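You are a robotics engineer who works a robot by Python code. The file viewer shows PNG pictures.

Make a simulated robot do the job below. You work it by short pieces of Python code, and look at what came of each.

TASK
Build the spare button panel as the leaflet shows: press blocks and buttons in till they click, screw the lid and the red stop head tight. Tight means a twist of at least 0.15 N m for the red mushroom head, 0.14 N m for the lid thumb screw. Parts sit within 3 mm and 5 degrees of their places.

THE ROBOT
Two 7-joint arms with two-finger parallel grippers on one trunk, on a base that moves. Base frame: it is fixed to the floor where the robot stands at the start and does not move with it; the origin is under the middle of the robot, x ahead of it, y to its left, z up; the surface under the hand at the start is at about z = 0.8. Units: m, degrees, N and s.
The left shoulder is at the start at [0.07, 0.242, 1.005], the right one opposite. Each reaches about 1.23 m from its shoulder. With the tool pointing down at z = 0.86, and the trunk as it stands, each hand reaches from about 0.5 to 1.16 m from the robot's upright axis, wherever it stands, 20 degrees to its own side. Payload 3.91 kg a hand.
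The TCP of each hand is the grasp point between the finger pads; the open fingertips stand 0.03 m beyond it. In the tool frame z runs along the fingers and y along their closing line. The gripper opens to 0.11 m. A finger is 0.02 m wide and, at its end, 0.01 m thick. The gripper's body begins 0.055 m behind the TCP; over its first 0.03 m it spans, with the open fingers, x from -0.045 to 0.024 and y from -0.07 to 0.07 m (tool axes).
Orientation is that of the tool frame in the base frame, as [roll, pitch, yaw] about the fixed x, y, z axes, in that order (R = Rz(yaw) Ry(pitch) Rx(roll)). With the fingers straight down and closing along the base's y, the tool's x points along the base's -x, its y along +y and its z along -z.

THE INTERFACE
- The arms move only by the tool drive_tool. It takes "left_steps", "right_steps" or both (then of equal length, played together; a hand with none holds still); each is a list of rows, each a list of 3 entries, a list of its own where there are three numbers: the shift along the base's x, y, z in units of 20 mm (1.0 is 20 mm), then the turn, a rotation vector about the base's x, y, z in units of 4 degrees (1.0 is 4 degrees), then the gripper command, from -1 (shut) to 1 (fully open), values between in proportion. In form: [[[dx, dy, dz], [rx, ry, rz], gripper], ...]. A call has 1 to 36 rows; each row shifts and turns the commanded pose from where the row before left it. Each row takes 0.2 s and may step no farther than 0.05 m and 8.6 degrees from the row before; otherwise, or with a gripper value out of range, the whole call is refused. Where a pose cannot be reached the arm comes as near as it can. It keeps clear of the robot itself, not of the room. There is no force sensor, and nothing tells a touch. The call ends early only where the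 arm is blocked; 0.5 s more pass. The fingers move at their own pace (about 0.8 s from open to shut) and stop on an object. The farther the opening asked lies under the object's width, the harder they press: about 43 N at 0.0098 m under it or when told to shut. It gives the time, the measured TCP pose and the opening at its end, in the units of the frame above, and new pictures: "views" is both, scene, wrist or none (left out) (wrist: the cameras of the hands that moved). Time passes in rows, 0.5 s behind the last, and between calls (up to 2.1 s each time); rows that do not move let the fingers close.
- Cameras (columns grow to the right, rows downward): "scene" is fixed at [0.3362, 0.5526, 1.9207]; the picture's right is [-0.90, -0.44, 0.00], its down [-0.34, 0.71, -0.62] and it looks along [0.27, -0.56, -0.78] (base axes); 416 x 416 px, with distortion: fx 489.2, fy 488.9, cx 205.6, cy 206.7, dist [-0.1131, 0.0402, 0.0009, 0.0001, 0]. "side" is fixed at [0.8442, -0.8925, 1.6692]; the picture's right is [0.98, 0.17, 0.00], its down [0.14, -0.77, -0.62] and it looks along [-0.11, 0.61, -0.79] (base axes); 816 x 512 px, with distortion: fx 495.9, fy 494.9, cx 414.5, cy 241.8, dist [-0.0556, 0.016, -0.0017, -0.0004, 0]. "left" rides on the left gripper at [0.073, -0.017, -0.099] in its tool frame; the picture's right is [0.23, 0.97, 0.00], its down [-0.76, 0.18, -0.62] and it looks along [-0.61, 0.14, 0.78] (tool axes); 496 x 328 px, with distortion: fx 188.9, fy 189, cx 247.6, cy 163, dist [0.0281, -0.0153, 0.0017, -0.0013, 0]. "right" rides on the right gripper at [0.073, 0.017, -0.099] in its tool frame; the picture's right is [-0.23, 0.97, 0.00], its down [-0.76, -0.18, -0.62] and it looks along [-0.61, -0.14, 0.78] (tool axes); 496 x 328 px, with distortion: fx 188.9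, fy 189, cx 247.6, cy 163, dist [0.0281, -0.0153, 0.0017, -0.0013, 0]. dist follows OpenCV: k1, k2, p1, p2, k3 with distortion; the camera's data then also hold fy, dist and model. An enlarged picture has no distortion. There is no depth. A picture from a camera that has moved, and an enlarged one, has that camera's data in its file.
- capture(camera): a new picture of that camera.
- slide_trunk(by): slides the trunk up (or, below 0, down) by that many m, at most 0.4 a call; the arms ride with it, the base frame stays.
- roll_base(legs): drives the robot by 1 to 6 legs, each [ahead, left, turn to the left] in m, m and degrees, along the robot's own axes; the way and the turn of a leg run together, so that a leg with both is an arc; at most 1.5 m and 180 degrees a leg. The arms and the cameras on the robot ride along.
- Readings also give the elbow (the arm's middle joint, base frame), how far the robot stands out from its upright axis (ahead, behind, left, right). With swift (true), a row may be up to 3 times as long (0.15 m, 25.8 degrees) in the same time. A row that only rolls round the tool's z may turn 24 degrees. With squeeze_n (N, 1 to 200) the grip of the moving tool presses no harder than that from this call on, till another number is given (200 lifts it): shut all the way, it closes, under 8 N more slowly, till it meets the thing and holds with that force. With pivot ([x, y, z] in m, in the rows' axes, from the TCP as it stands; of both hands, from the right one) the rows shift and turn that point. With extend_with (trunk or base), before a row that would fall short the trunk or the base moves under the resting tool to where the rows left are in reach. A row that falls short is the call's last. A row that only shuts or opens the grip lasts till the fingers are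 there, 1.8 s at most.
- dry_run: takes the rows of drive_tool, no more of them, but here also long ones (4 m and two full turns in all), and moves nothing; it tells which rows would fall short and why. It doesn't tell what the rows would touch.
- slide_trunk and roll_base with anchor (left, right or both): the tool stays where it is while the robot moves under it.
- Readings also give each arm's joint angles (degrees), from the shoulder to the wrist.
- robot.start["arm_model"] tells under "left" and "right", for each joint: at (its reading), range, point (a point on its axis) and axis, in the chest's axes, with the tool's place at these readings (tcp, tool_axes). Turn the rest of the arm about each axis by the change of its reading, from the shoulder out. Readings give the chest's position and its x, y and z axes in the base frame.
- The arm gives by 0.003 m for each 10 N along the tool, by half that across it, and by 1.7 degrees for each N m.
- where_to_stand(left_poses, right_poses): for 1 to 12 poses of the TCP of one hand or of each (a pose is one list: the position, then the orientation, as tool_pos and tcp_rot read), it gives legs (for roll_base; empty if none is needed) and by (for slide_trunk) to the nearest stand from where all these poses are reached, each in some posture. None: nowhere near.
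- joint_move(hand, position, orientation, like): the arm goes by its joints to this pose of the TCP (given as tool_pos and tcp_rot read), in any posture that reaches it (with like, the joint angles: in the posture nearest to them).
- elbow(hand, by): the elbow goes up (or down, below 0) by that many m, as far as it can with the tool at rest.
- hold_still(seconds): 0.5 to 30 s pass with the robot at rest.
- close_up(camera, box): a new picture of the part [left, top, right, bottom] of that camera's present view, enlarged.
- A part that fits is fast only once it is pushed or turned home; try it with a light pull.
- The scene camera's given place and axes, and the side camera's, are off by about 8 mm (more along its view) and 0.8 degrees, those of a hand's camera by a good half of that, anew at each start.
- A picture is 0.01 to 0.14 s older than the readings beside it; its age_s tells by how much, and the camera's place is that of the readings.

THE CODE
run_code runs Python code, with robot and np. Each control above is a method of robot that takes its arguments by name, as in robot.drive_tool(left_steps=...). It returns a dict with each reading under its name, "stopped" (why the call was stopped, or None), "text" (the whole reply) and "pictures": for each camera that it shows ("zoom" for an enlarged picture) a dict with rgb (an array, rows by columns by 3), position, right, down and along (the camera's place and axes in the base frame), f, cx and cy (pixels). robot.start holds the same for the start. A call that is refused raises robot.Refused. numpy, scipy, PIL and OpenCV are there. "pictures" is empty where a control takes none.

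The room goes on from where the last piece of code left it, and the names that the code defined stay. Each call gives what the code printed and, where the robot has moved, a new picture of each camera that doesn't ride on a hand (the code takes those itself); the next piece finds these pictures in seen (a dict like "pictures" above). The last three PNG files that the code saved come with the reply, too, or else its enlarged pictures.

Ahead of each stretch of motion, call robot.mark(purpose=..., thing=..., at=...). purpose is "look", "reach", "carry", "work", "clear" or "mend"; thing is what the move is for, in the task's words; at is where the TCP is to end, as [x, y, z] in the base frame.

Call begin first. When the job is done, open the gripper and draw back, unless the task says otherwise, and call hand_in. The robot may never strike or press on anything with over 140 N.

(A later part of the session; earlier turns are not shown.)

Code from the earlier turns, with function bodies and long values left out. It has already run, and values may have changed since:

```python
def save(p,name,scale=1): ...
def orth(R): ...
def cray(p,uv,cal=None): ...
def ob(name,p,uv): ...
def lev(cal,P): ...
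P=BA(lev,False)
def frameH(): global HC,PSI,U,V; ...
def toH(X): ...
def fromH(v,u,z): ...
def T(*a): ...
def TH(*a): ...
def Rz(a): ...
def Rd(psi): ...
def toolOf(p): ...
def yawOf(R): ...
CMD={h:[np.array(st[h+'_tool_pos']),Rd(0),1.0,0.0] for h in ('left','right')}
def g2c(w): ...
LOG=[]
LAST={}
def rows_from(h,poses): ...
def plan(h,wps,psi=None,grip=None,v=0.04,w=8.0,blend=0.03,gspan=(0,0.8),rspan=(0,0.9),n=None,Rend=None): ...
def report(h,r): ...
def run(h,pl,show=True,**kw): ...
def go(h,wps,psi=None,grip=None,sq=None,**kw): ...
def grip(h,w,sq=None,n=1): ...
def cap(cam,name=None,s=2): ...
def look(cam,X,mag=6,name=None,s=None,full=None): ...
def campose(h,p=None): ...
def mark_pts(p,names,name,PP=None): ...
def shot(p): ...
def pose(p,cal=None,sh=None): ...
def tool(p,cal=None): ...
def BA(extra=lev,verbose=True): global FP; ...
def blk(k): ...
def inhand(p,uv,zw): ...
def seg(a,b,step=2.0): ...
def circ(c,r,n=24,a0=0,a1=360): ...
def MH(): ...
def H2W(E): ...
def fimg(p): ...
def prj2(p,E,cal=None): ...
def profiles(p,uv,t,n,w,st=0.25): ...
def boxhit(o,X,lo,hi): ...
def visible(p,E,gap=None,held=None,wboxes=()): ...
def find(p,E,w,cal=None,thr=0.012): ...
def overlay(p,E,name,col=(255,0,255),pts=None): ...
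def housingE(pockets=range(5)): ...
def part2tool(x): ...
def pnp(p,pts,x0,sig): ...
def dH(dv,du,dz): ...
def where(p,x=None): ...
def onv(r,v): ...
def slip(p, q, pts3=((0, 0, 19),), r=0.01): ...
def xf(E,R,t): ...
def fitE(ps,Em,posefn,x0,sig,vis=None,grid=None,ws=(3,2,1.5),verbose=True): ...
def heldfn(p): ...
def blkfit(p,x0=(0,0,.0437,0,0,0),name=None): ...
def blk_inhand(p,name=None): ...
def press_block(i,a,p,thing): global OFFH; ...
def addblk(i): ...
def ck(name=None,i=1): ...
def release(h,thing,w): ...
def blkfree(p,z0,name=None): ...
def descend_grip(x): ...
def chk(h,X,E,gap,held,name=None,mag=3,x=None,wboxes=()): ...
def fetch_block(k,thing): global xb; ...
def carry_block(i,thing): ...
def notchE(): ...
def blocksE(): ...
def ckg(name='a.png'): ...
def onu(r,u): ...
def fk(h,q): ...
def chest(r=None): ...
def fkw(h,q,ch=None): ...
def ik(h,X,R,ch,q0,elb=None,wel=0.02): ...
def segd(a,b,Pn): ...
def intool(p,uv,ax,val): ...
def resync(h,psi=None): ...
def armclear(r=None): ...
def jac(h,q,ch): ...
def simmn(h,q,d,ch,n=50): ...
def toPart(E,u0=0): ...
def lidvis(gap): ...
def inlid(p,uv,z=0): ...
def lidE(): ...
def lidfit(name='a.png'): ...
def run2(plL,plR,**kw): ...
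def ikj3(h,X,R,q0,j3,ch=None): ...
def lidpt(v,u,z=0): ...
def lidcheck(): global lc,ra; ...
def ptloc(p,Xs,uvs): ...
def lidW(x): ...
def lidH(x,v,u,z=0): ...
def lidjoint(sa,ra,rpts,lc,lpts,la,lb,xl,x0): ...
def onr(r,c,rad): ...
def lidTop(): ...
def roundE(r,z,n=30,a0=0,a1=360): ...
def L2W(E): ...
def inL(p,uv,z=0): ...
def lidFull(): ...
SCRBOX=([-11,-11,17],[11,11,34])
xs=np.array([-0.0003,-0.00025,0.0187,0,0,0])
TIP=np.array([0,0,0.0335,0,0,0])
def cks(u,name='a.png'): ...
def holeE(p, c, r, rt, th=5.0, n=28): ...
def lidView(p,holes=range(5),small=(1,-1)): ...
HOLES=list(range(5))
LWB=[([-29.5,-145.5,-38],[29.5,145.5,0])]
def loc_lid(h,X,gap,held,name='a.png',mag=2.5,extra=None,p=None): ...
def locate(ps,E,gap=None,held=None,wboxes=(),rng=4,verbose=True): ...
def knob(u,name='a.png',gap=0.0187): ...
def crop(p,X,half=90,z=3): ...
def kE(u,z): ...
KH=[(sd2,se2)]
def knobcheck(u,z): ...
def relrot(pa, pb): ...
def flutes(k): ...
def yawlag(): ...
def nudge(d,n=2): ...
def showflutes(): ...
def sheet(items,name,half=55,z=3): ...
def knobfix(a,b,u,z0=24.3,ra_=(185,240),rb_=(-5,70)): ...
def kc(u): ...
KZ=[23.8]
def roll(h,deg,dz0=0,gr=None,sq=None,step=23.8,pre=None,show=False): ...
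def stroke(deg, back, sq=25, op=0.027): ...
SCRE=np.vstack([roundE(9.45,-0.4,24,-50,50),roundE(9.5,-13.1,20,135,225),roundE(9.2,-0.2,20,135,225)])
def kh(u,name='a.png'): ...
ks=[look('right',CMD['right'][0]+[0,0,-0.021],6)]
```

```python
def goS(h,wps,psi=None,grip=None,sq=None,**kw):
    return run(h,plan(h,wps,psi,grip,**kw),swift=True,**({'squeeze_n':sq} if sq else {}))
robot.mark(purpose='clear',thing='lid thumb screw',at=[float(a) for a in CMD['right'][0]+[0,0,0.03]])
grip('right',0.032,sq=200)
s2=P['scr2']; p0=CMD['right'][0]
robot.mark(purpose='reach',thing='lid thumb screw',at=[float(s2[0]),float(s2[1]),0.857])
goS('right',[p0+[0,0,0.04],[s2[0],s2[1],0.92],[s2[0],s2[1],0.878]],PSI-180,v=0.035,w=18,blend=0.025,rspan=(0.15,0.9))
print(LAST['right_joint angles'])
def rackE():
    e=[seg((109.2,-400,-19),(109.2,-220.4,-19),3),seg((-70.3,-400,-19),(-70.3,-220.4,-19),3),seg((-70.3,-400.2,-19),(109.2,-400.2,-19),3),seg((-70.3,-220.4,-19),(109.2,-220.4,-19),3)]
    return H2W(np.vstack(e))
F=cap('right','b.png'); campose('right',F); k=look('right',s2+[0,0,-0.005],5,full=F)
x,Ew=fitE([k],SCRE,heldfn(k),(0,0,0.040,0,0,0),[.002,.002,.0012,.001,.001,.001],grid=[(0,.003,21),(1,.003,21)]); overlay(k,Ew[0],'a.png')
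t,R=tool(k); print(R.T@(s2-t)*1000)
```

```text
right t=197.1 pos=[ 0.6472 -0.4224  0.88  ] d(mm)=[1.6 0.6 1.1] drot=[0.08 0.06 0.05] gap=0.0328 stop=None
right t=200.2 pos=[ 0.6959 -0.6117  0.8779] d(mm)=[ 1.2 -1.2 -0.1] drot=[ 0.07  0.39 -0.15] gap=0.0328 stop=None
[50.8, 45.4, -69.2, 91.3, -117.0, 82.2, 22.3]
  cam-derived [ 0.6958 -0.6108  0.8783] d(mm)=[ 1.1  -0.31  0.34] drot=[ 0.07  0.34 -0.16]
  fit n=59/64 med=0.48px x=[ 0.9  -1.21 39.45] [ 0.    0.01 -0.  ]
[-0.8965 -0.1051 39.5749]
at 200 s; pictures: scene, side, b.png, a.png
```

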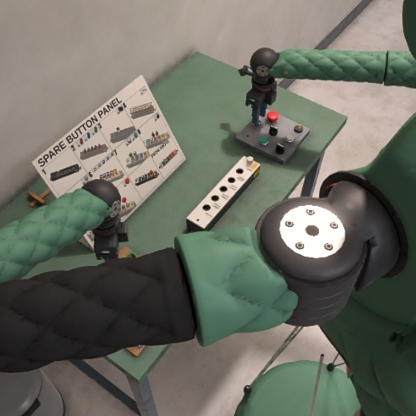

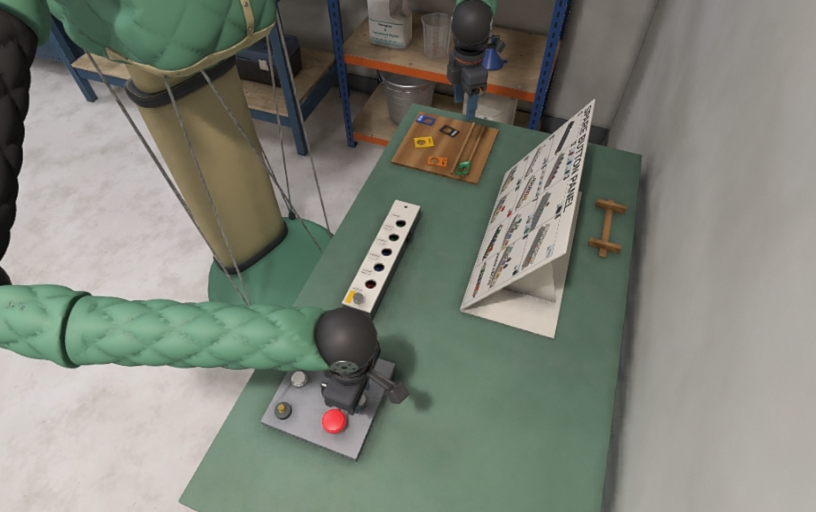

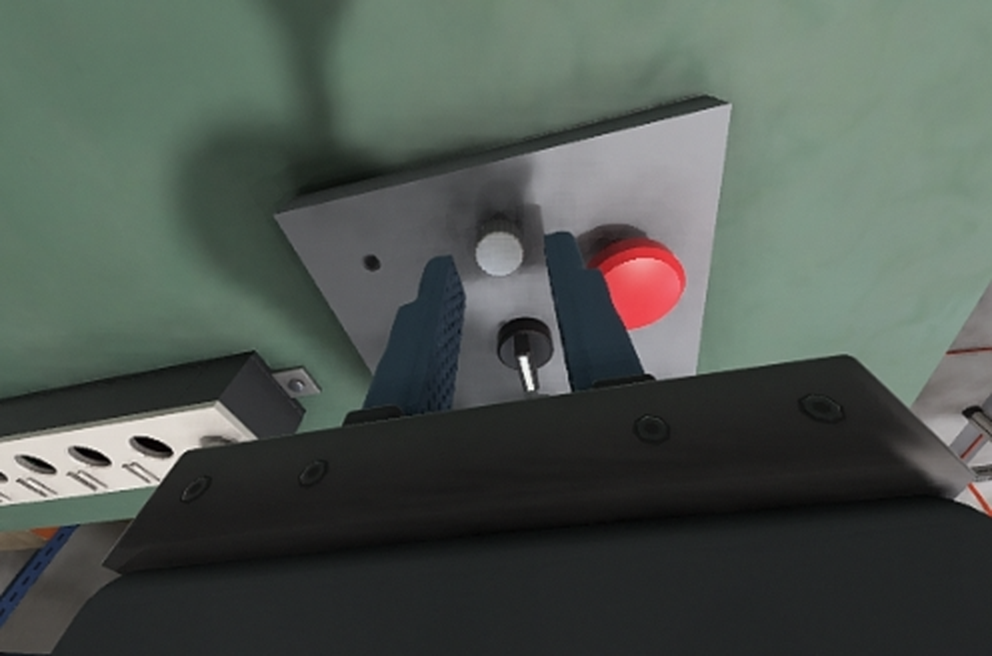

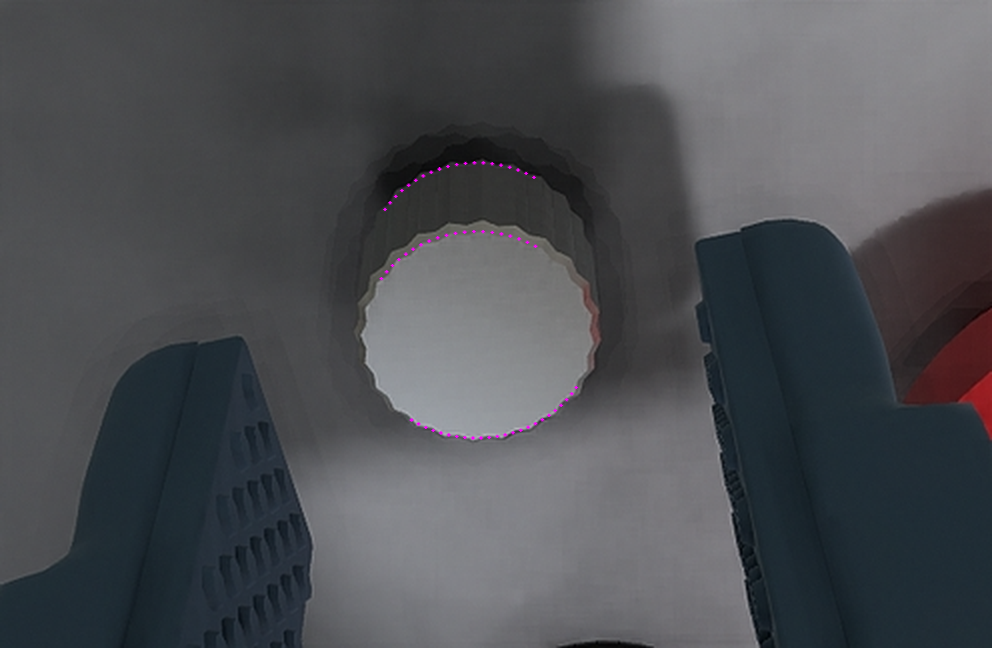

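```python
q1=look('right',P['rack1']+dH(-25,25,0),3.5,'a.png',full=F); q2=look('right',P['rack4']+dH(-25,-5,0),4,'b.png',full=F); q3=look('right',fromH(15,-140,5),5,'c.png',full=F)
for p,n in ((q1,'a.png'),(q2,'b.png'),(q3,'c.png')): mark_pts(p,P.keys(),n)
```

```text
rack1 [759.5  34.2]; 
rack4 [334. 131.]; scr1 [666.6 396.6]; 
holeR [553.7 372.9]; cRfar [479.9 195.8]; cRnear [793.2 499.4]; p4 near+ [ 90.8 355.3]; p4 near- [215.  338.8]; p5 far+ [143.5 131.2]; p5 near+ [354.9 319.3]; p5 near- [488.5 294.8]; p5 far- [281.8 106.3];
at 200 s; pictures: a.png, b.png, c.png
```

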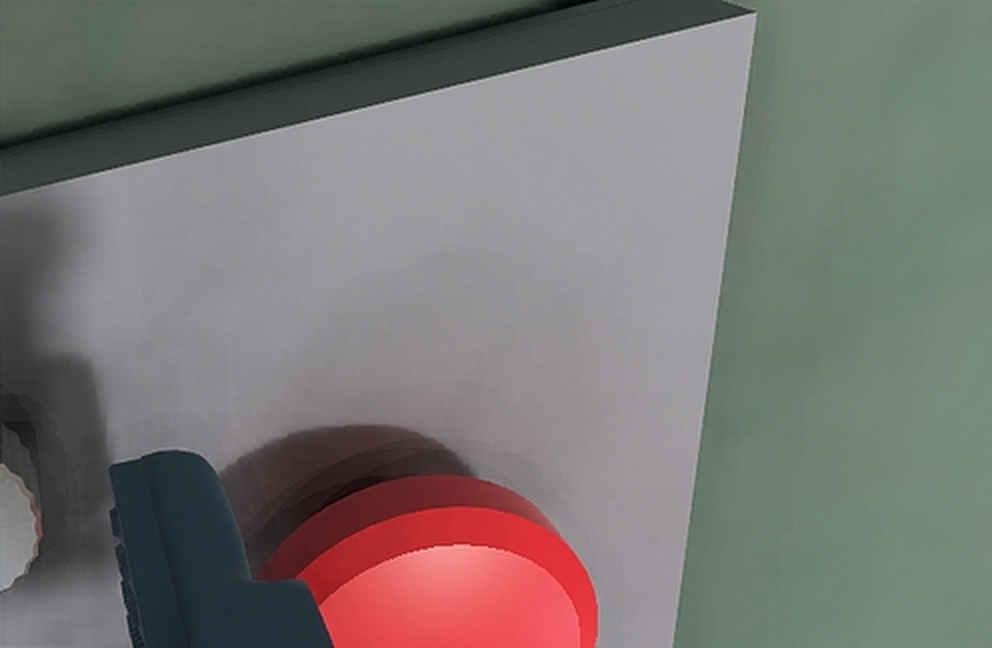

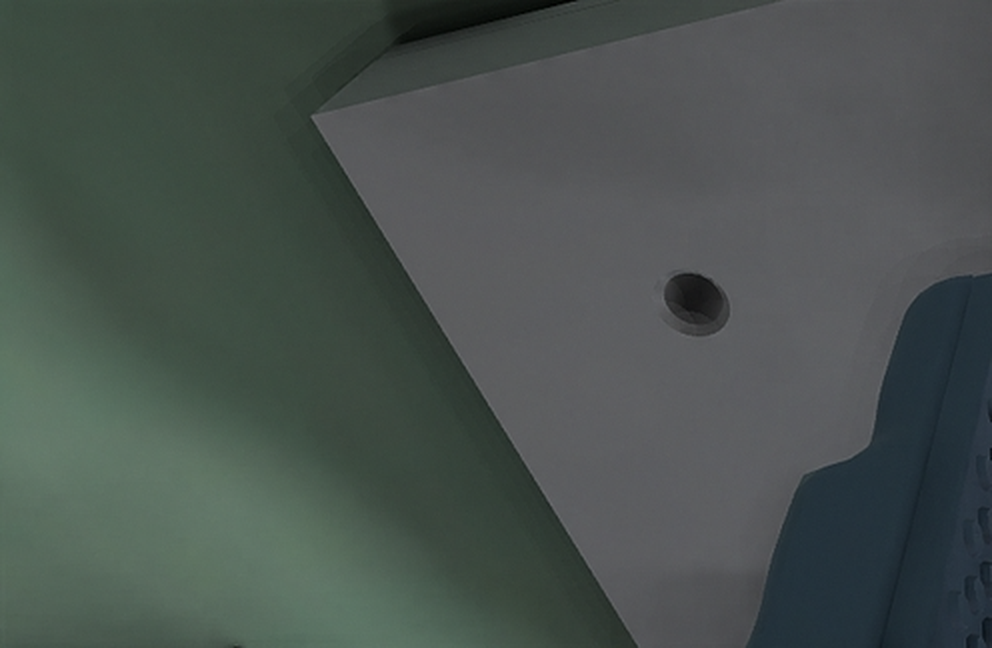

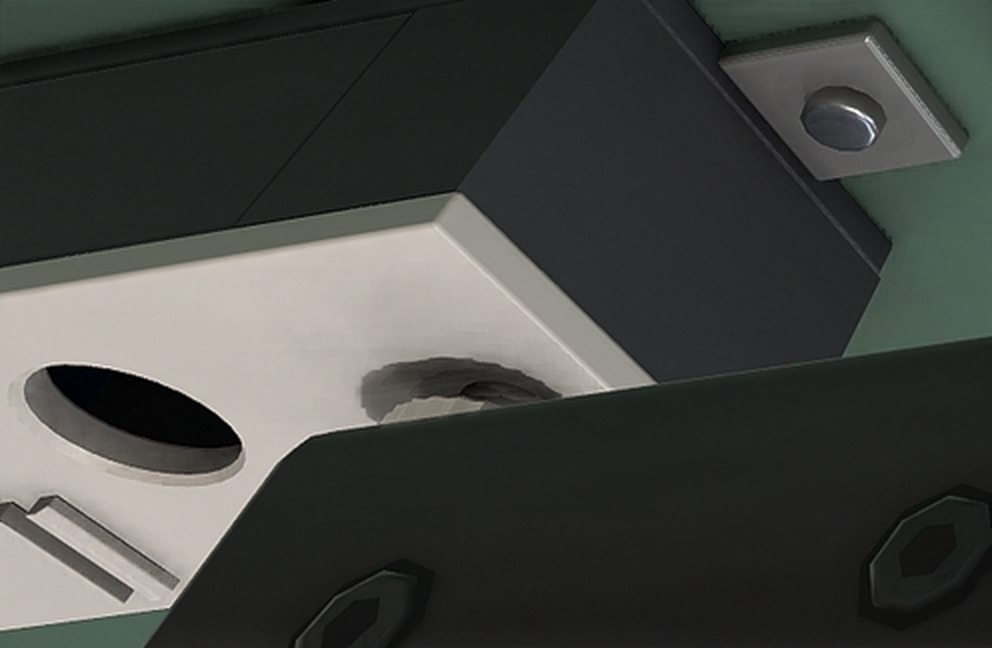

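```python
d=CMD['right'][1]@(x[:3]-[0,0,0.0188]); print(d*1000)
tgt=CMD['right'][0]+d
robot.mark(purpose='reach',thing='lid thumb screw',at=[float(a) for a in tgt])
go('right',[tgt],v=0.012)
grip('right',0.0,sq=25)
print(LAST['right_finger_gap'])
F=cap('right'); k=look('right',CMD['right'][0]+[0,0,-0.02],6,full=F)
x,Ew=fitE([k],SCRE,heldfn(k),xs,[.002,.001,.002,.001,.001,.001],grid=[(0,.003,25),(2,.003,13)]); overlay(k,Ew[0],'a.png')
```

```text
[  1.0989   1.0395 -20.6521]
right t=201.2 pos=[ 0.6964 -0.6097  0.8577] d(mm)=[ 0.6 -0.3  0.4] drot=[ 0.03  0.2  -0.15] gap=0.0328 stop=None
right t=202.3 pos=[ 0.6961 -0.6101  0.8581] d(mm)=[ 0.3 -0.7  0.8] drot=[-0.21 -0.06  0.05] gap=0.0186 stop=None
0.0186
  fit n=56/64 med=0.57px x=[-0.62 -0.07 19.55] [0.   0.01 0.  ]
at 202 s; pictures: scene, side, a.png
```

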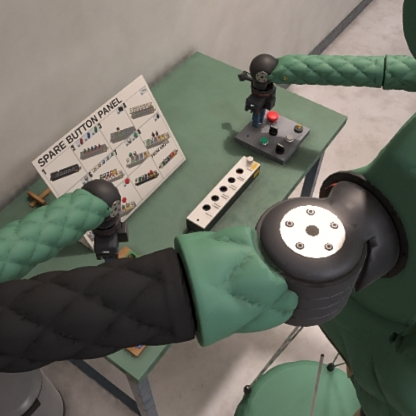

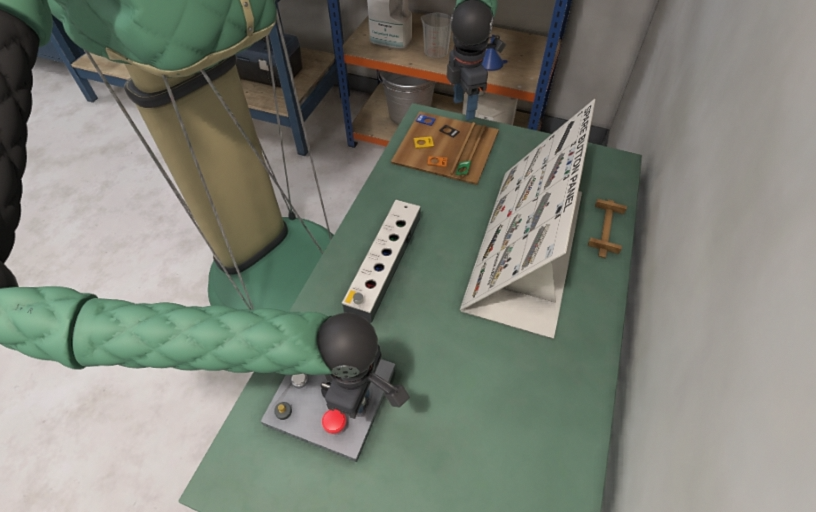

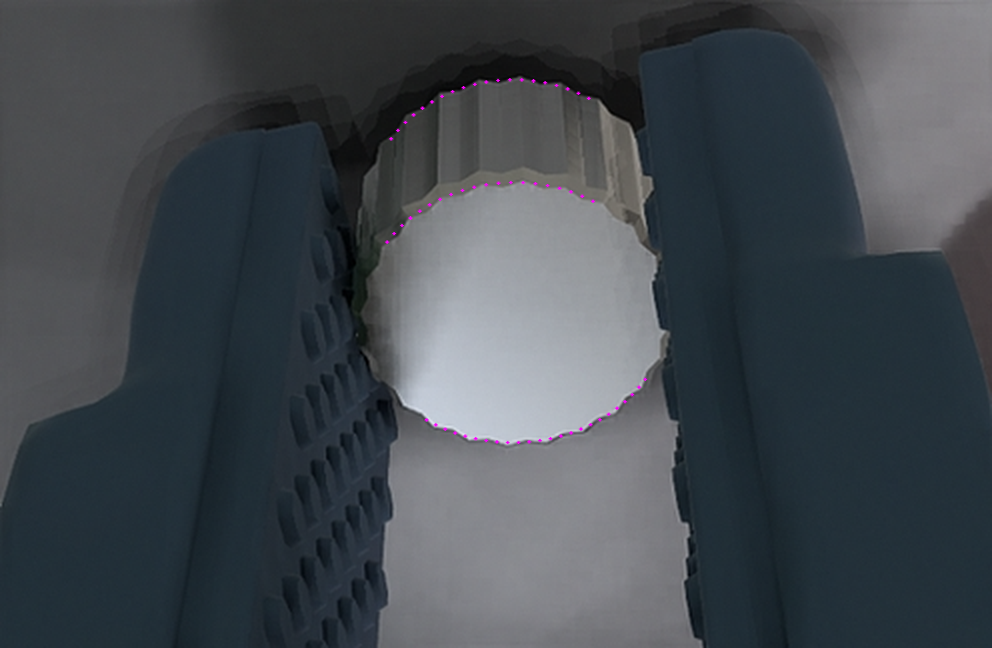

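```python
xs1=xs.copy(); xs=np.array([-0.0005,-0.0002,0.0194,0,0,0])
p0=CMD['right'][0]; print(toH(p0))
psiE=40
tgt=fromH(0,133.1,63)-Rd(psiE)@np.array([xs[0],xs[1],0])
pl1=plan('right',[p0+[0,0,0.03]],v=0.012)
sv=[a for a in CMD['right']]
CMD['right']=[pl1[0][-1][0],sv[1],sv[2],sv[3]]
pl2=plan('right',[p0+[0,0,0.085],fromH(0,133.1,100),tgt],psi=psiE,v=0.045,w=17,blend=[0.04,0.03],rspan=(0.08,0.9))
CMD['right']=sv
poses=pl1[0][:-1]+pl2[0]; print(len(poses))
r=robot.dry_run(right_steps=rows_from('right',poses)); print(r['text'])
print([toH(q[0]).round(0).tolist() for q in poses])
```

```text
[  80.3525 -309.3611   17.3373]
25
every row is in reach
[[80.0, -309.0, 22.0], [80.0, -309.0, 32.0], [80.0, -309.0, 42.0], [80.0, -309.0, 50.0], [80.0, -309.0, 59.0], [80.0, -308.0, 73.0], [79.0, -301.0, 91.0], [75.0, -279.0, 102.0], [69.0, -249.0, 102.0], [64.0, -218.0, 102.0], [58.0, -187.0, 102.0], [53.0, -156.0, 102.0], [47.0, -126.0, 101.0], [41.0, -95.0, 101.0], [36.0, -64.0, 101.0], [30.0, -34.0, 101.0], [25.0, -3.0, 101.0], [19.0, 28.0, 101.0], [14.0, 59.0, 100.0], [8.0, 89.0, 100.0], [4.0, 114.0, 99.0], [1.0, 129.0, 88.0], [-0.0, 133.0, 74.0], [-0.0, 133.0, 66.0], [-0.0, 133.0, 63.0]]
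at 202 s; pictures: scene, side
```

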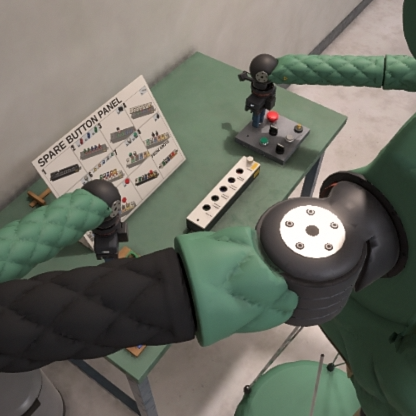

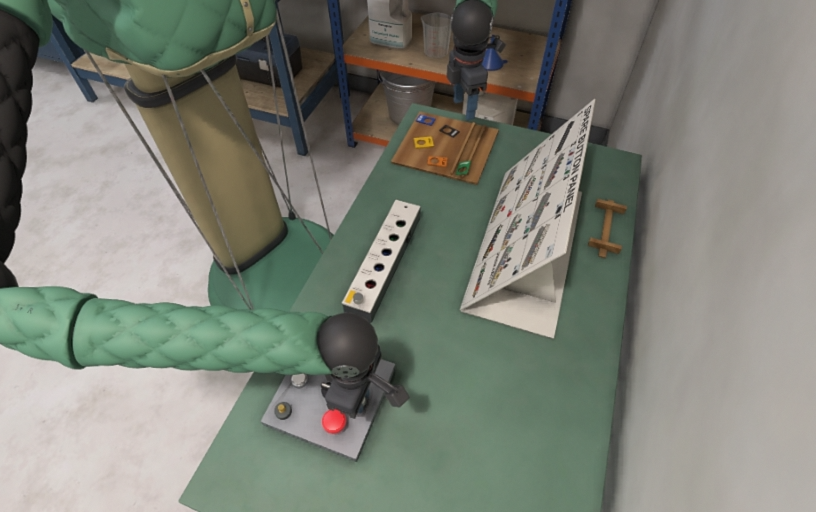

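```python
robot.mark(purpose='carry',thing='lid thumb screw',at=[float(a) for a in fromH(0,133.1,44)])
r=run('right',(poses,psiE),swift=True); print(r['right_joint angles'])
p,a=cks(133.1)
k=look('right',CMD['right'][0]+[0,0,-0.025],6)
x,Ew=fitE([k],SCRE,heldfn(k),xs,[.002,.001,.002,.001,.001,.001],grid=[(0,.003,25),(2,.003,13)]); overlay(k,Ew[0],'b.png')
a_=look('side',fromH(0,133,15),12); b_=look('scene',fromH(0,133,15),12)
t,R=tool(p); tipW=t+R@(xs+TIP)[:3]
E=np.vstack([np.c_[tipW+np.outer(np.linspace(0,0.014,5),[0,0,1]),np.zeros((5,3))],H2W(circ((0,133.1,5.1),4.1,12))])
sheet([(a_,fromH(0,133,15),E),(b_,fromH(0,133,15),E)],'c.png',60,3)
```

```text
right t=207.8 pos=[ 0.6928 -0.162   0.902 ] d(mm)=[ 1.  -2.1 -1. ] drot=[ 0.19 -0.23  0.1 ] gap=0.0185 stop=None
[68.9, 20.5, -102.8, 110.4, -116.6, 78.5, -155.6]
  locate n=86/94 med=0.14px shift=[-0.24  0.69  1.12]
  part at H [  0.95 132.7    9.63] yaw 49.91 tilt [ 0.23 -0.08]  tool-cmd [ 0.92 -0.62 -0.48]
  fit n=58/64 med=0.42px x=[-0.56 -0.03 19.28] [0. 0. 0.]
at 208 s; pictures: scene, side, a.png, b.png, c.png
```

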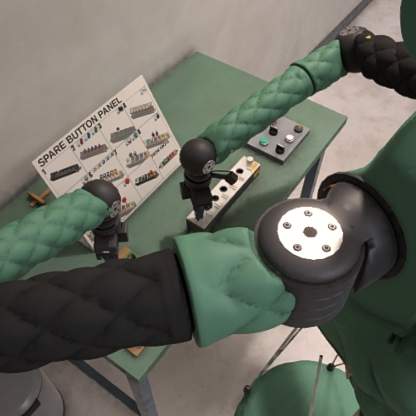

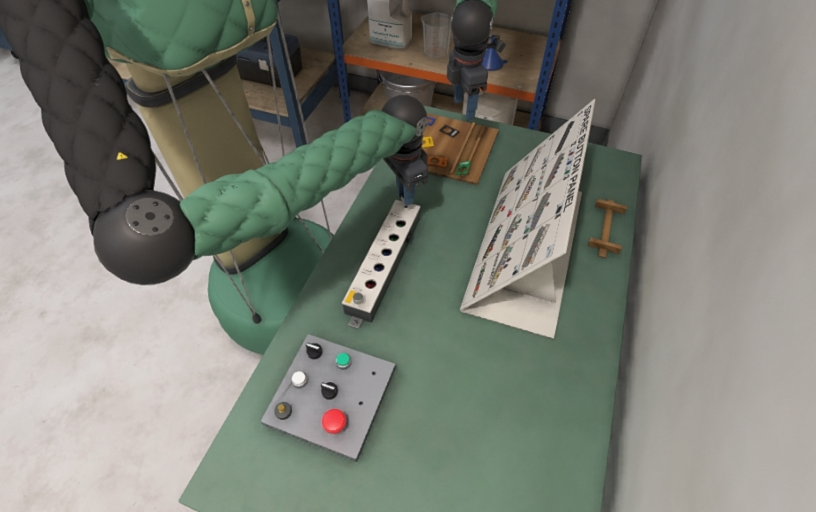

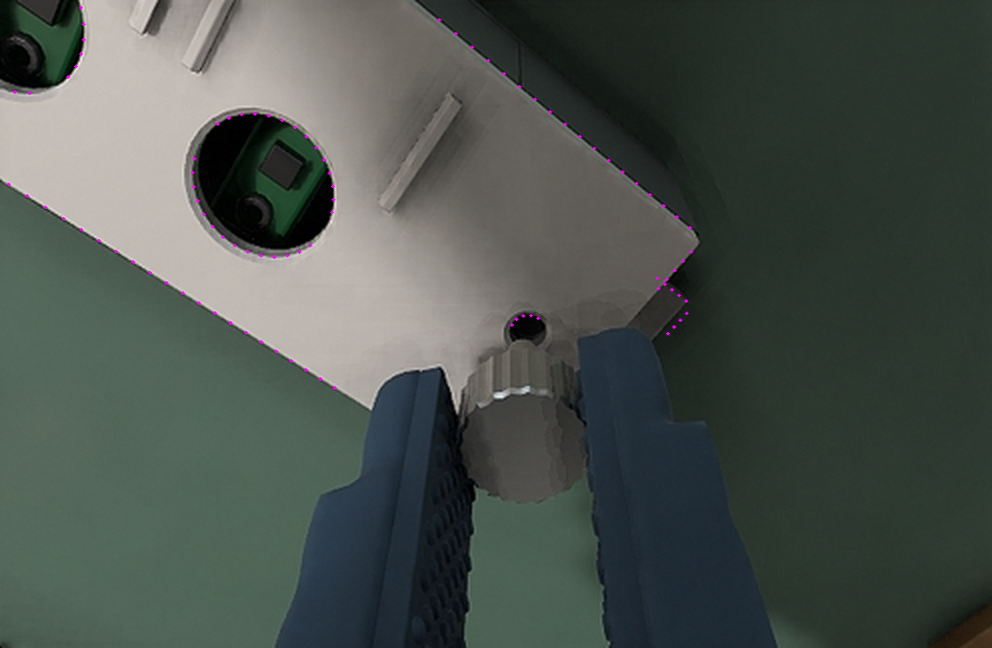

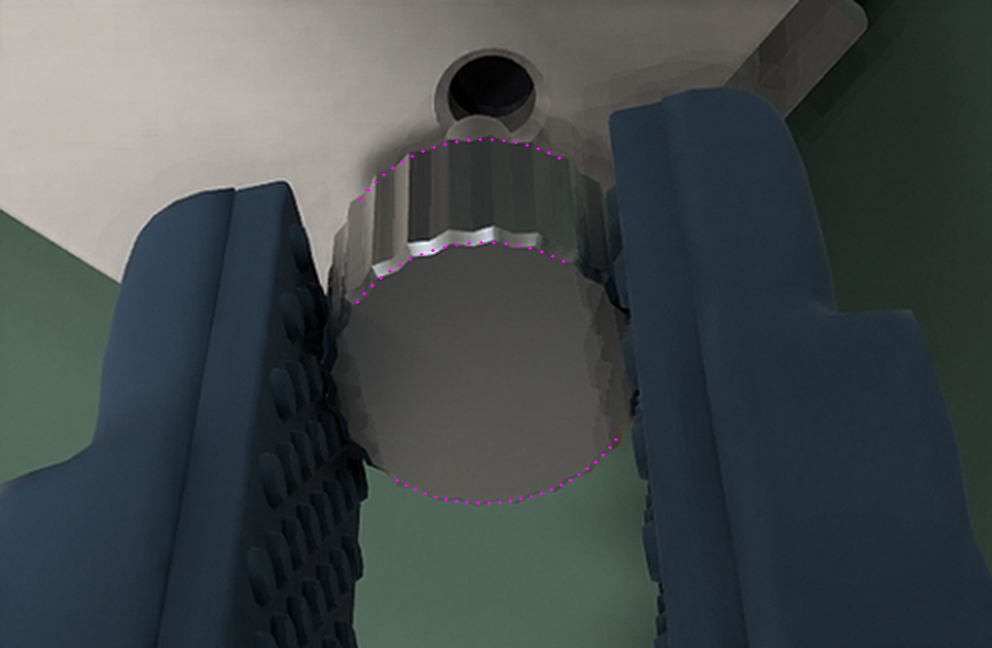

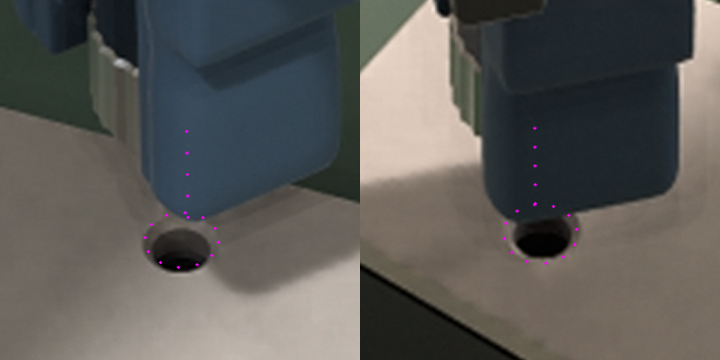

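```python
p0=CMD['right'][0]
go('right',[p0+dH(-1.0,0.4,-2.5),p0+dH(-1.0,0.4,-12)],v=0.006,blend=0.002)
p,a=cks(133.1)
k=look('right',CMD['right'][0]+[0,0,-0.025],6)
x,Ew=fitE([k],SCRE,heldfn(k),xs,[.002,.001,.002,.001,.001,.001],grid=[(0,.003,25),(2,.003,13)]); overlay(k,Ew[0],'b.png')
```

```text
right t=208.8 pos=[ 0.6922 -0.1617  0.8897] d(mm)=[ 1.3 -2.3 -1.3] drot=[ 0.21 -0.09  0.  ] gap=0.0185 stop=None
  locate n=75/80 med=0.14px shift=[1.04 1.02 0.32]
  part at H [ -0.28 132.82  -2.69] yaw 49.90 tilt [ 0.27 -0.12]  tool-cmd [ 0.65 -0.95 -0.79]
  fit n=53/64 med=0.41px x=[-0.44 -0.07 19.17] [0. 0. 0.]
at 209 s; pictures: scene, side, a.png, b.png
```

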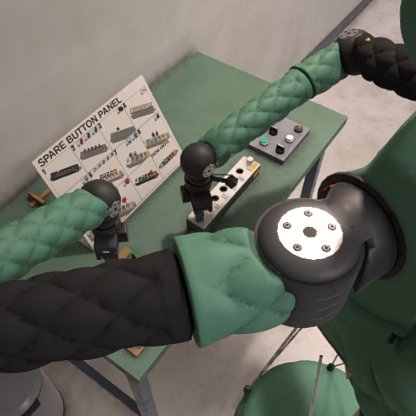

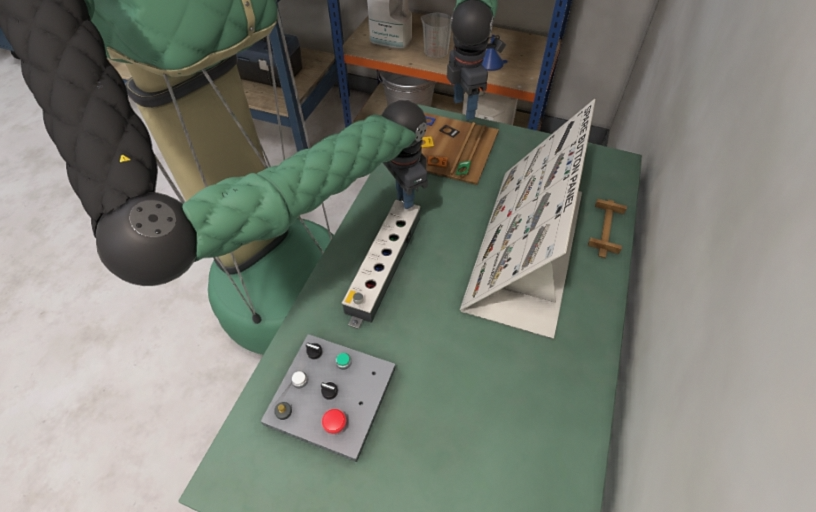

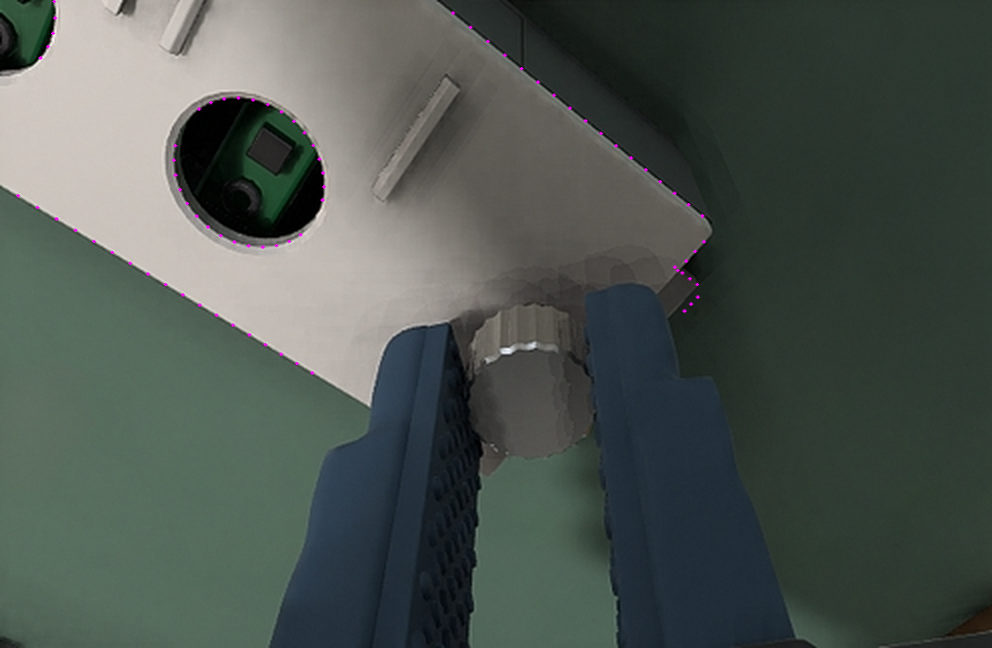

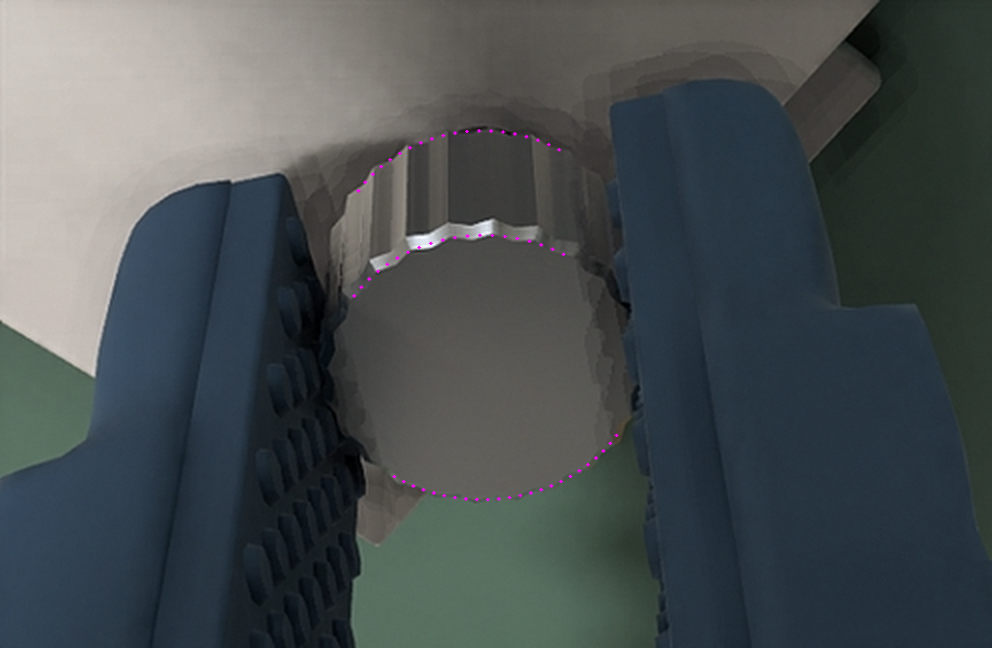

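```python
p0=CMD['right'][0]
robot.mark(purpose='work',thing='lid thumb screw',at=[float(a) for a in p0+dH(0,0,-6.6)])
go('right',[p0+dH(0,0,-6.6)],v=0.004)
kh(133.1,'b.png')
```

```text
right t=209.6 pos=[ 0.6928 -0.1596  0.8855] d(mm)=[ 1.9 -0.2  1.1] drot=[ 0.27 -0.17  0.  ] gap=0.0185 stop=None
  knob [ -0.02 133.83  26.19] z on axis 26.9 tips z 15.7 in hand [-0.6 -0.1 19.4] lag (np.float64(0.1), np.float64(0.0))
at 210 s; pictures: scene, side, b.png
```

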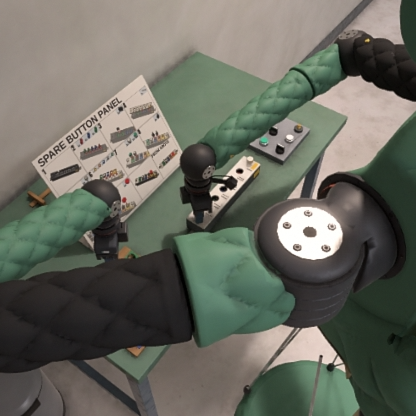

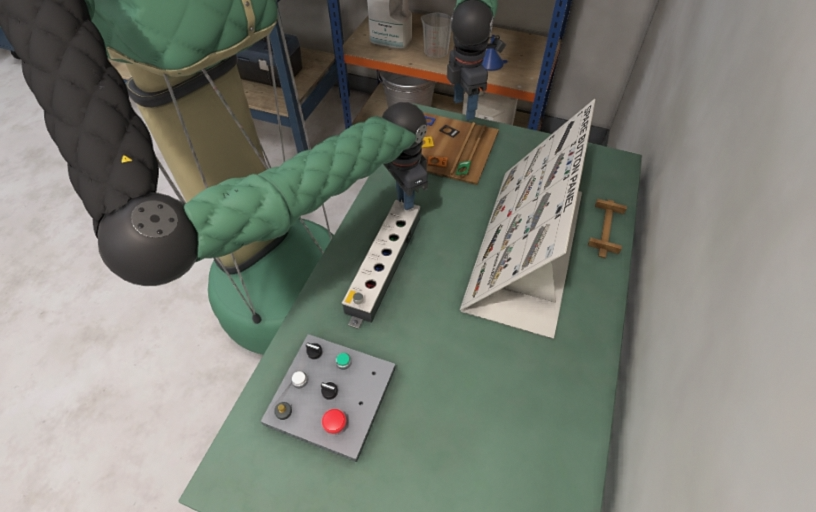

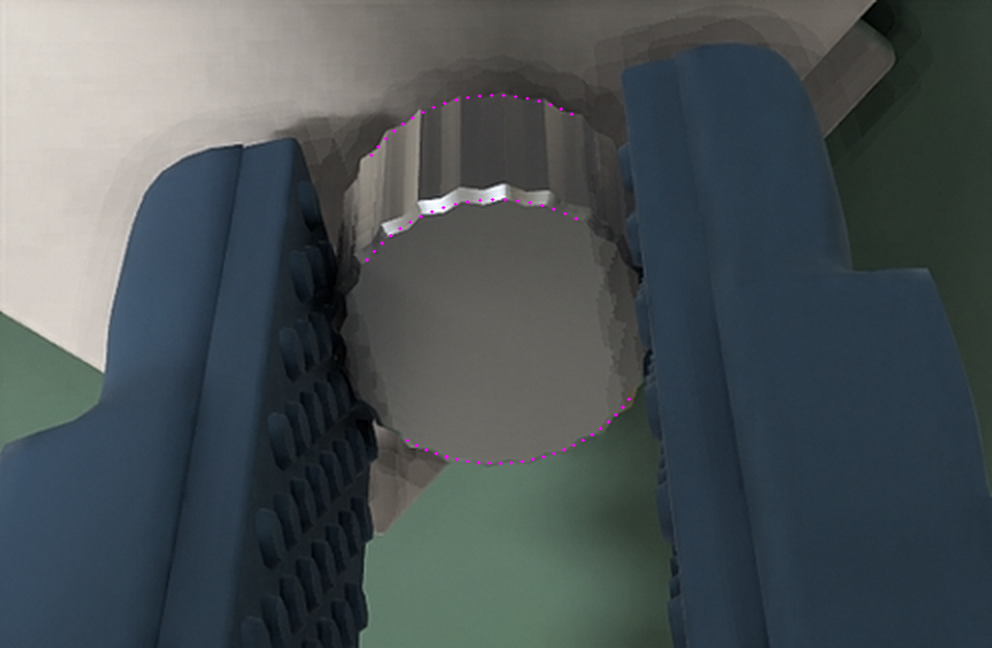

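```python
roll('right',-330,sq=25)
kh(133.1,'b.png')
```

```text
J7 131.7 t 213.1
  knob [  0.02 133.59  25.64] z on axis 26.38 tips z 14.8 in hand [-0.1 -0.  19. ] lag (np.float64(0.11), np.float64(0.1))
at 213 s; pictures: scene, side, b.png
```

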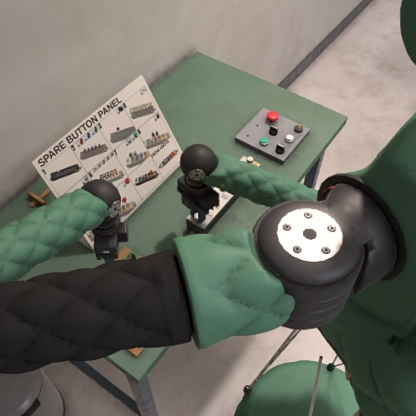

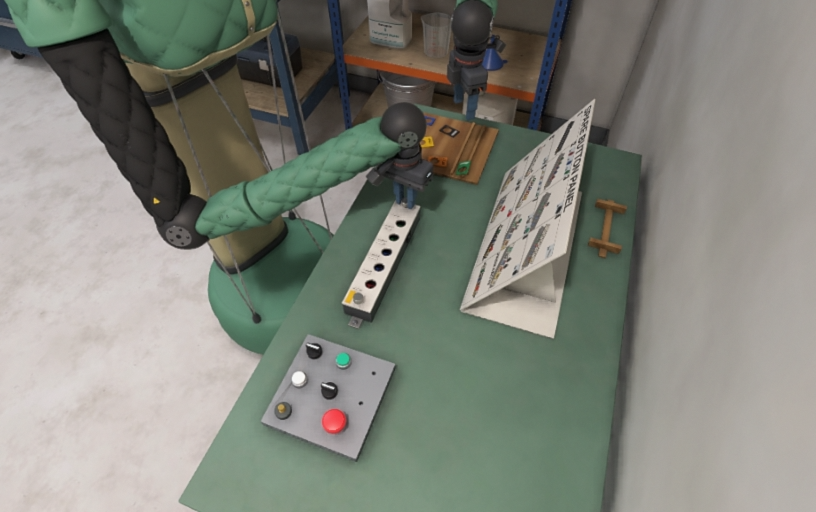

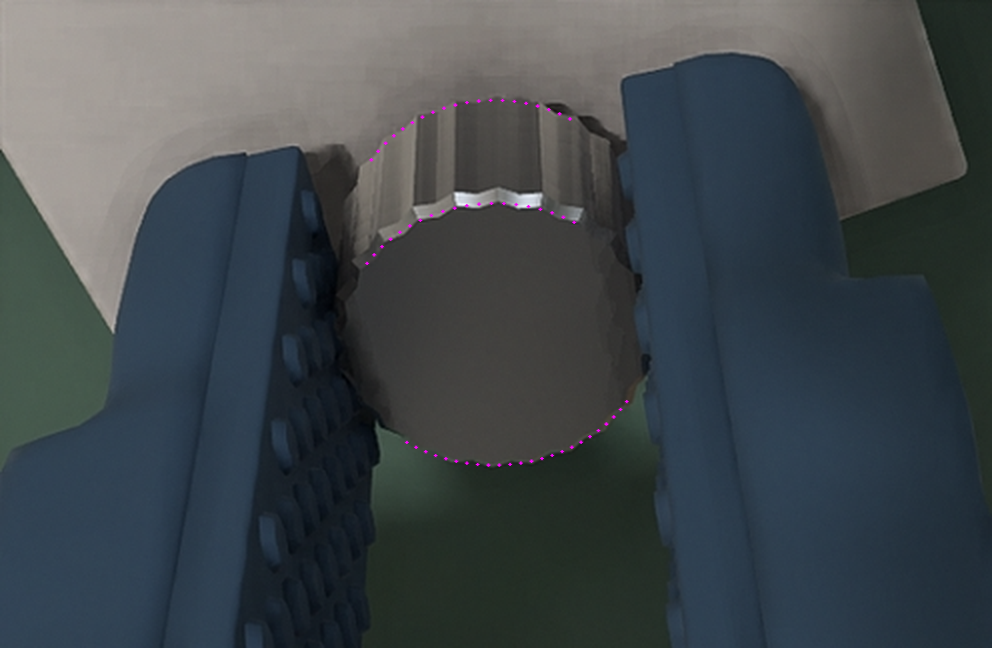

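```python
print(LAST['right_joint angles'], {k:v for k,v in LAST.items() if 'elbow' in k})
print([ (j['range']) for j in robot.start['arm_model']['right']['joints']] if 'joints' in robot.start['arm_model']['right'] else robot.start['arm_model']['right'])
for l in LOG[-30:]:
    if l[0]=='right': print(l[3]['time_s'], l[3]['right_joint angles'], l[3].get('right_elbow'))
```

```text
[16.8, 5.8, -46.1, 109.2, -162.1, 115.1, 131.7] {'left_elbow': [0.7777, 0.5433, 1.3787], 'right_elbow': [0.2462, -0.3252, 0.8949]}
{'at': [-5.24, 120.34, 24.84, 113.14, -55.35, 92.97, -147.65], 'range': [[-66.0, 170.0], [-23.0, 147.0], [-147.0, 147.0], [2.0, 144.0], [-164.0, 164.0], [-115.0, 115.0], [-172.0, 172.0]], 'point': [[0.0614, -0.154, 0.0016], [0.0614, -0.2406, 0.0017], [0.0682, -0.3805, 0.0836], [0.1187, -0.6989, 0.2854], [0.2684, -0.6399, 0.3171], [0.5545, -0.4585, 0.3389], [0.5554, -0.4586, 0.2839]], 'axis': [[0.0, -1.0, 0.0019], [-0.9966, 0.0002, 0.0829], [0.0418, -0.8621, 0.505], [-0.3537, 0.4599, 0.8145], [0.8428, 0.5345, 0.0642], [-0.5349, 0.8448, -0.0113], [0.0165, -0.0028, -0.9999]], 'slides': [False, False, False, False, False, False, False], 'tcp': [0.5576, -0.459, 0.1489], 'tool_axes': [[-0.9999, 0.0001, -0.0165], [0.0001, 1.0, -0.0028], [0.0165, -0.0028, -0.9999]]}
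146.3 [71.9, 43.5, -105.0, 109.8, -113.4, 69.2, -164.3] [0.2698, -0.7056, 1.261]
148.0 [71.9, 43.3, -105.0, 109.7, -113.2, 69.4, -164.3] [0.2693, -0.7062, 1.2659]
151.9 [32.0, 37.4, -53.6, 109.6, -132.5, 96.8, 152.8] [0.172, -0.6008, 1.0344]
152.6 [32.1, 37.3, -53.8, 109.4, -132.5, 97.3, 152.9] [0.171, -0.5998, 1.0344]
156.3 [71.7, 43.4, -104.7, 109.6, -113.2, 69.4, -164.5] [0.2706, -0.704, 1.2634]
157.6 [71.7, 43.3, -104.7, 109.6, -113.1, 69.3, -164.6] [0.2706, -0.7056, 1.2609]
161.6 [32.2, 37.4, -54.0, 109.4, -132.5, 96.6, 152.7] [0.1745, -0.5997, 1.0389]
162.1 [32.2, 37.4, -54.0, 109.4, -132.5, 96.7, 152.8] [0.1745, -0.5997, 1.0389]
162.9 [31.7, 37.2, -53.4, 109.5, -132.8, 97.0, 155.4] [0.1732, -0.5964, 1.0336]
163.5 [31.1, 36.9, -52.5, 109.5, -133.3, 97.4, 158.8] [0.1699, -0.5948, 1.03]
164.1 [30.4, 36.3, -51.6, 109.4, -133.9, 98.1, 163.2] [0.172, -0.5894, 1.0271]
164.7 [29.5, 35.9, -50.4, 109.5, -134.6, 98.5, 167.7] [0.1688, -0.5866, 1.0169]
165.5 [29.7, 35.9, -50.5, 109.2, -134.6, 99.0, 167.7] [0.1683, -0.5867, 1.0205]
167.0 [40.3, 41.2, -65.0, 109.4, -127.3, 90.8, 99.9] [0.189, -0.6399, 1.0852]
167.7 [40.3, 41.1, -64.9, 109.4, -127.3, 90.7, 99.8] [0.192, -0.6366, 1.0869]
169.1 [35.9, 39.3, -59.0, 109.4, -130.0, 94.0, 132.2] [0.1791, -0.6211, 1.0594]
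169.7 [35.1, 39.0, -58.0, 109.5, -130.5, 94.6, 136.7] [0.1778, -0.6145, 1.0551]
170.6 [30.9, 36.7, -52.3, 109.4, -133.6, 97.8, 161.8] [0.1751, -0.5961, 1.0307]
179.0 [31.2, 36.9, -52.7, 109.4, -133.3, 97.5, 162.1] [0.1729, -0.593, 1.0297]
187.5 [31.9, 37.4, -53.5, 109.5, -132.7, 97.0, 162.6] [0.1698, -0.6027, 1.0348]
195.9 [31.8, 37.2, -53.4, 109.4, -132.8, 97.3, 162.7] [0.1723, -0.5987, 1.0333]
196.6 [31.6, 37.0, -53.2, 109.4, -133.1, 97.6, 166.8] [0.1759, -0.5987, 1.0345]
197.1 [31.5, 36.9, -53.1, 109.2, -133.2, 97.5, 167.4] [0.1742, -0.5948, 1.0329]
200.2 [50.8, 45.4, -69.2, 91.3, -117.0, 82.2, 22.3] [0.1998, -0.6788, 1.159]
201.2 [49.9, 44.7, -69.6, 89.9, -117.7, 80.8, 22.0] [0.2033, -0.6789, 1.1511]
202.3 [49.9, 44.8, -69.6, 90.1, -118.1, 80.5, 21.8] [0.2058, -0.6768, 1.1506]
207.8 [68.9, 20.5, -102.8, 110.4, -116.6, 78.5, -155.6] [0.4431, -0.5847, 1.2099]
208.8 [68.3, 20.4, -103.4, 109.7, -117.3, 77.8, -155.8] [0.4419, -0.5817, 1.2037]
209.6 [68.0, 20.2, -103.6, 109.3, -117.6, 77.5, -155.8] [0.4407, -0.5846, 1.1973]
213.1 [16.8, 5.8, -46.1, 109.2, -162.1, 115.1, 131.7] [0.2462, -0.3252, 0.8949]
at 213 s; pictures: none, as the robot has not moved
```

```python
for i in range(3):
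    stroke(330,330); print(LAST['right_finger_gap'],LAST['right_elbow']); kh(133.1,'b.png')
```

```text
right t=221.0 pos=[ 0.6929 -0.1608  0.8857] d(mm)=[ 2.  -1.4  1.3] drot=[ 0.32 -0.01 -0.2 ] gap=0.0185 stop=None
  J7 143.3 32
0.0185 [0.2746, -0.4056, 0.9299]
  knob [  0.04 133.49  25.01] z on axis 25.62 tips z 14.9 in hand [-0.4 -0.  19.7] lag (np.float64(-0.25), np.float64(-0.2))
right t=229.2 pos=[ 0.693  -0.1613  0.884 ] d(mm)=[ 2.1 -1.9 -0.4] drot=[ 0.21 -0.29 -0.1 ] gap=0.0185 stop=None
  J7 151.6 32
0.0185 [0.3059, -0.47, 0.9712]
  knob [  0.02 133.72  23.9 ] z on axis 24.83 tips z 13.9 in hand [-0.5 -0.  19.9] lag (np.float64(0.04), np.float64(-0.1))
right t=237.1 pos=[ 0.6933 -0.1608  0.8845] d(mm)=[ 2.4 -1.4  0.1] drot=[ 0.19 -0.07 -0.3 ] gap=0.0185 stop=None
  J7 153.3 32
0.0185 [0.3079, -0.4776, 0.9771]
  knob [  0.03 133.58  23.51] z on axis 24.26 tips z 14.4 in hand [ 0.  -0.  20.8] lag (np.float64(-0.2), np.float64(-0.3))
at 237 s; pictures: scene, side, b.png
```

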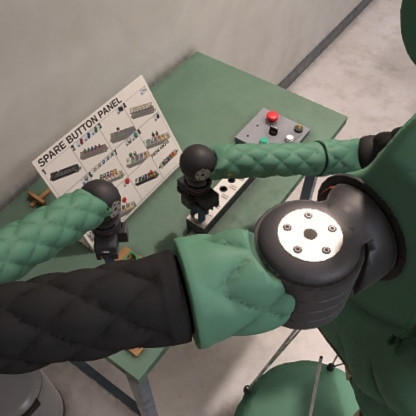

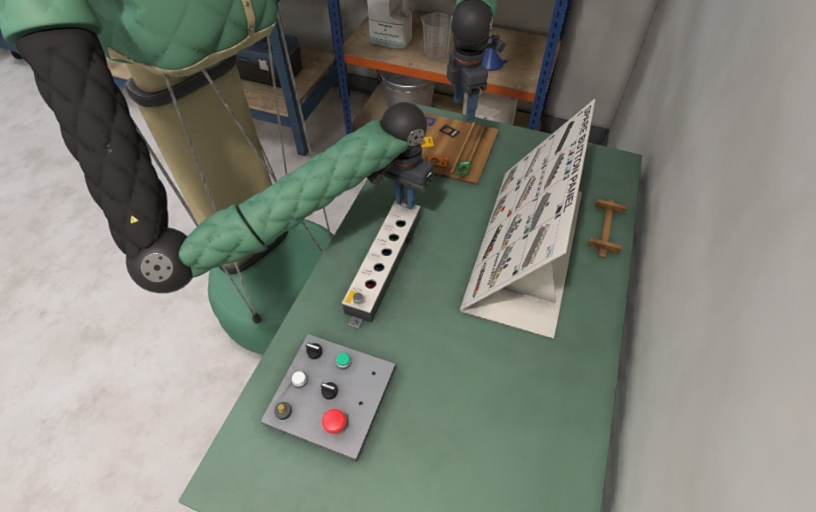

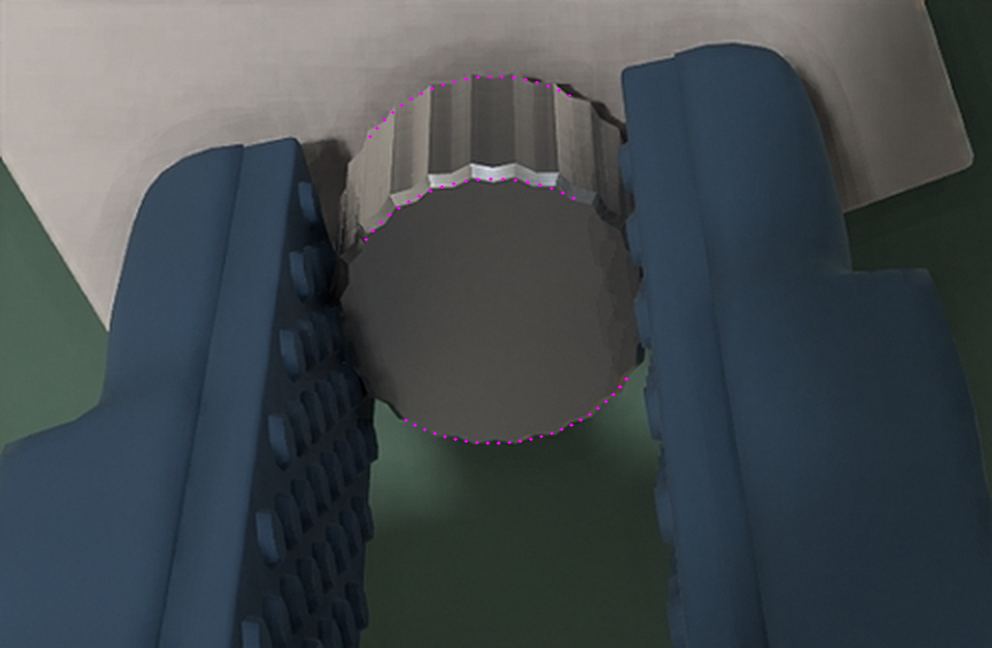

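```python
stroke(325,330); print(LAST['right_finger_gap']); kh(133.1,'b.png')
ks=[look('right',CMD['right'][0]+[0,0,-0.021],6)]; nudge(-5); showflutes()
```

```text
right t=244.7 pos=[ 0.6921 -0.1624  0.8853] d(mm)=[ 1.2 -3.   0.9] drot=[ 0.17 -0.15  0.2 ] gap=0.0186 stop=None
  J7 149.0 32
0.0186
  knob [  0.07 133.59  23.16] z on axis 23.95 tips z 15.7 in hand [-1.7 -0.1 22.4] lag (np.float64(0.17), np.float64(0.2))
-5 (np.float64(-0.27), np.float64(-0.3)) 0.0181 153.6
at 246 s; pictures: scene, side, b.png, a.png
```

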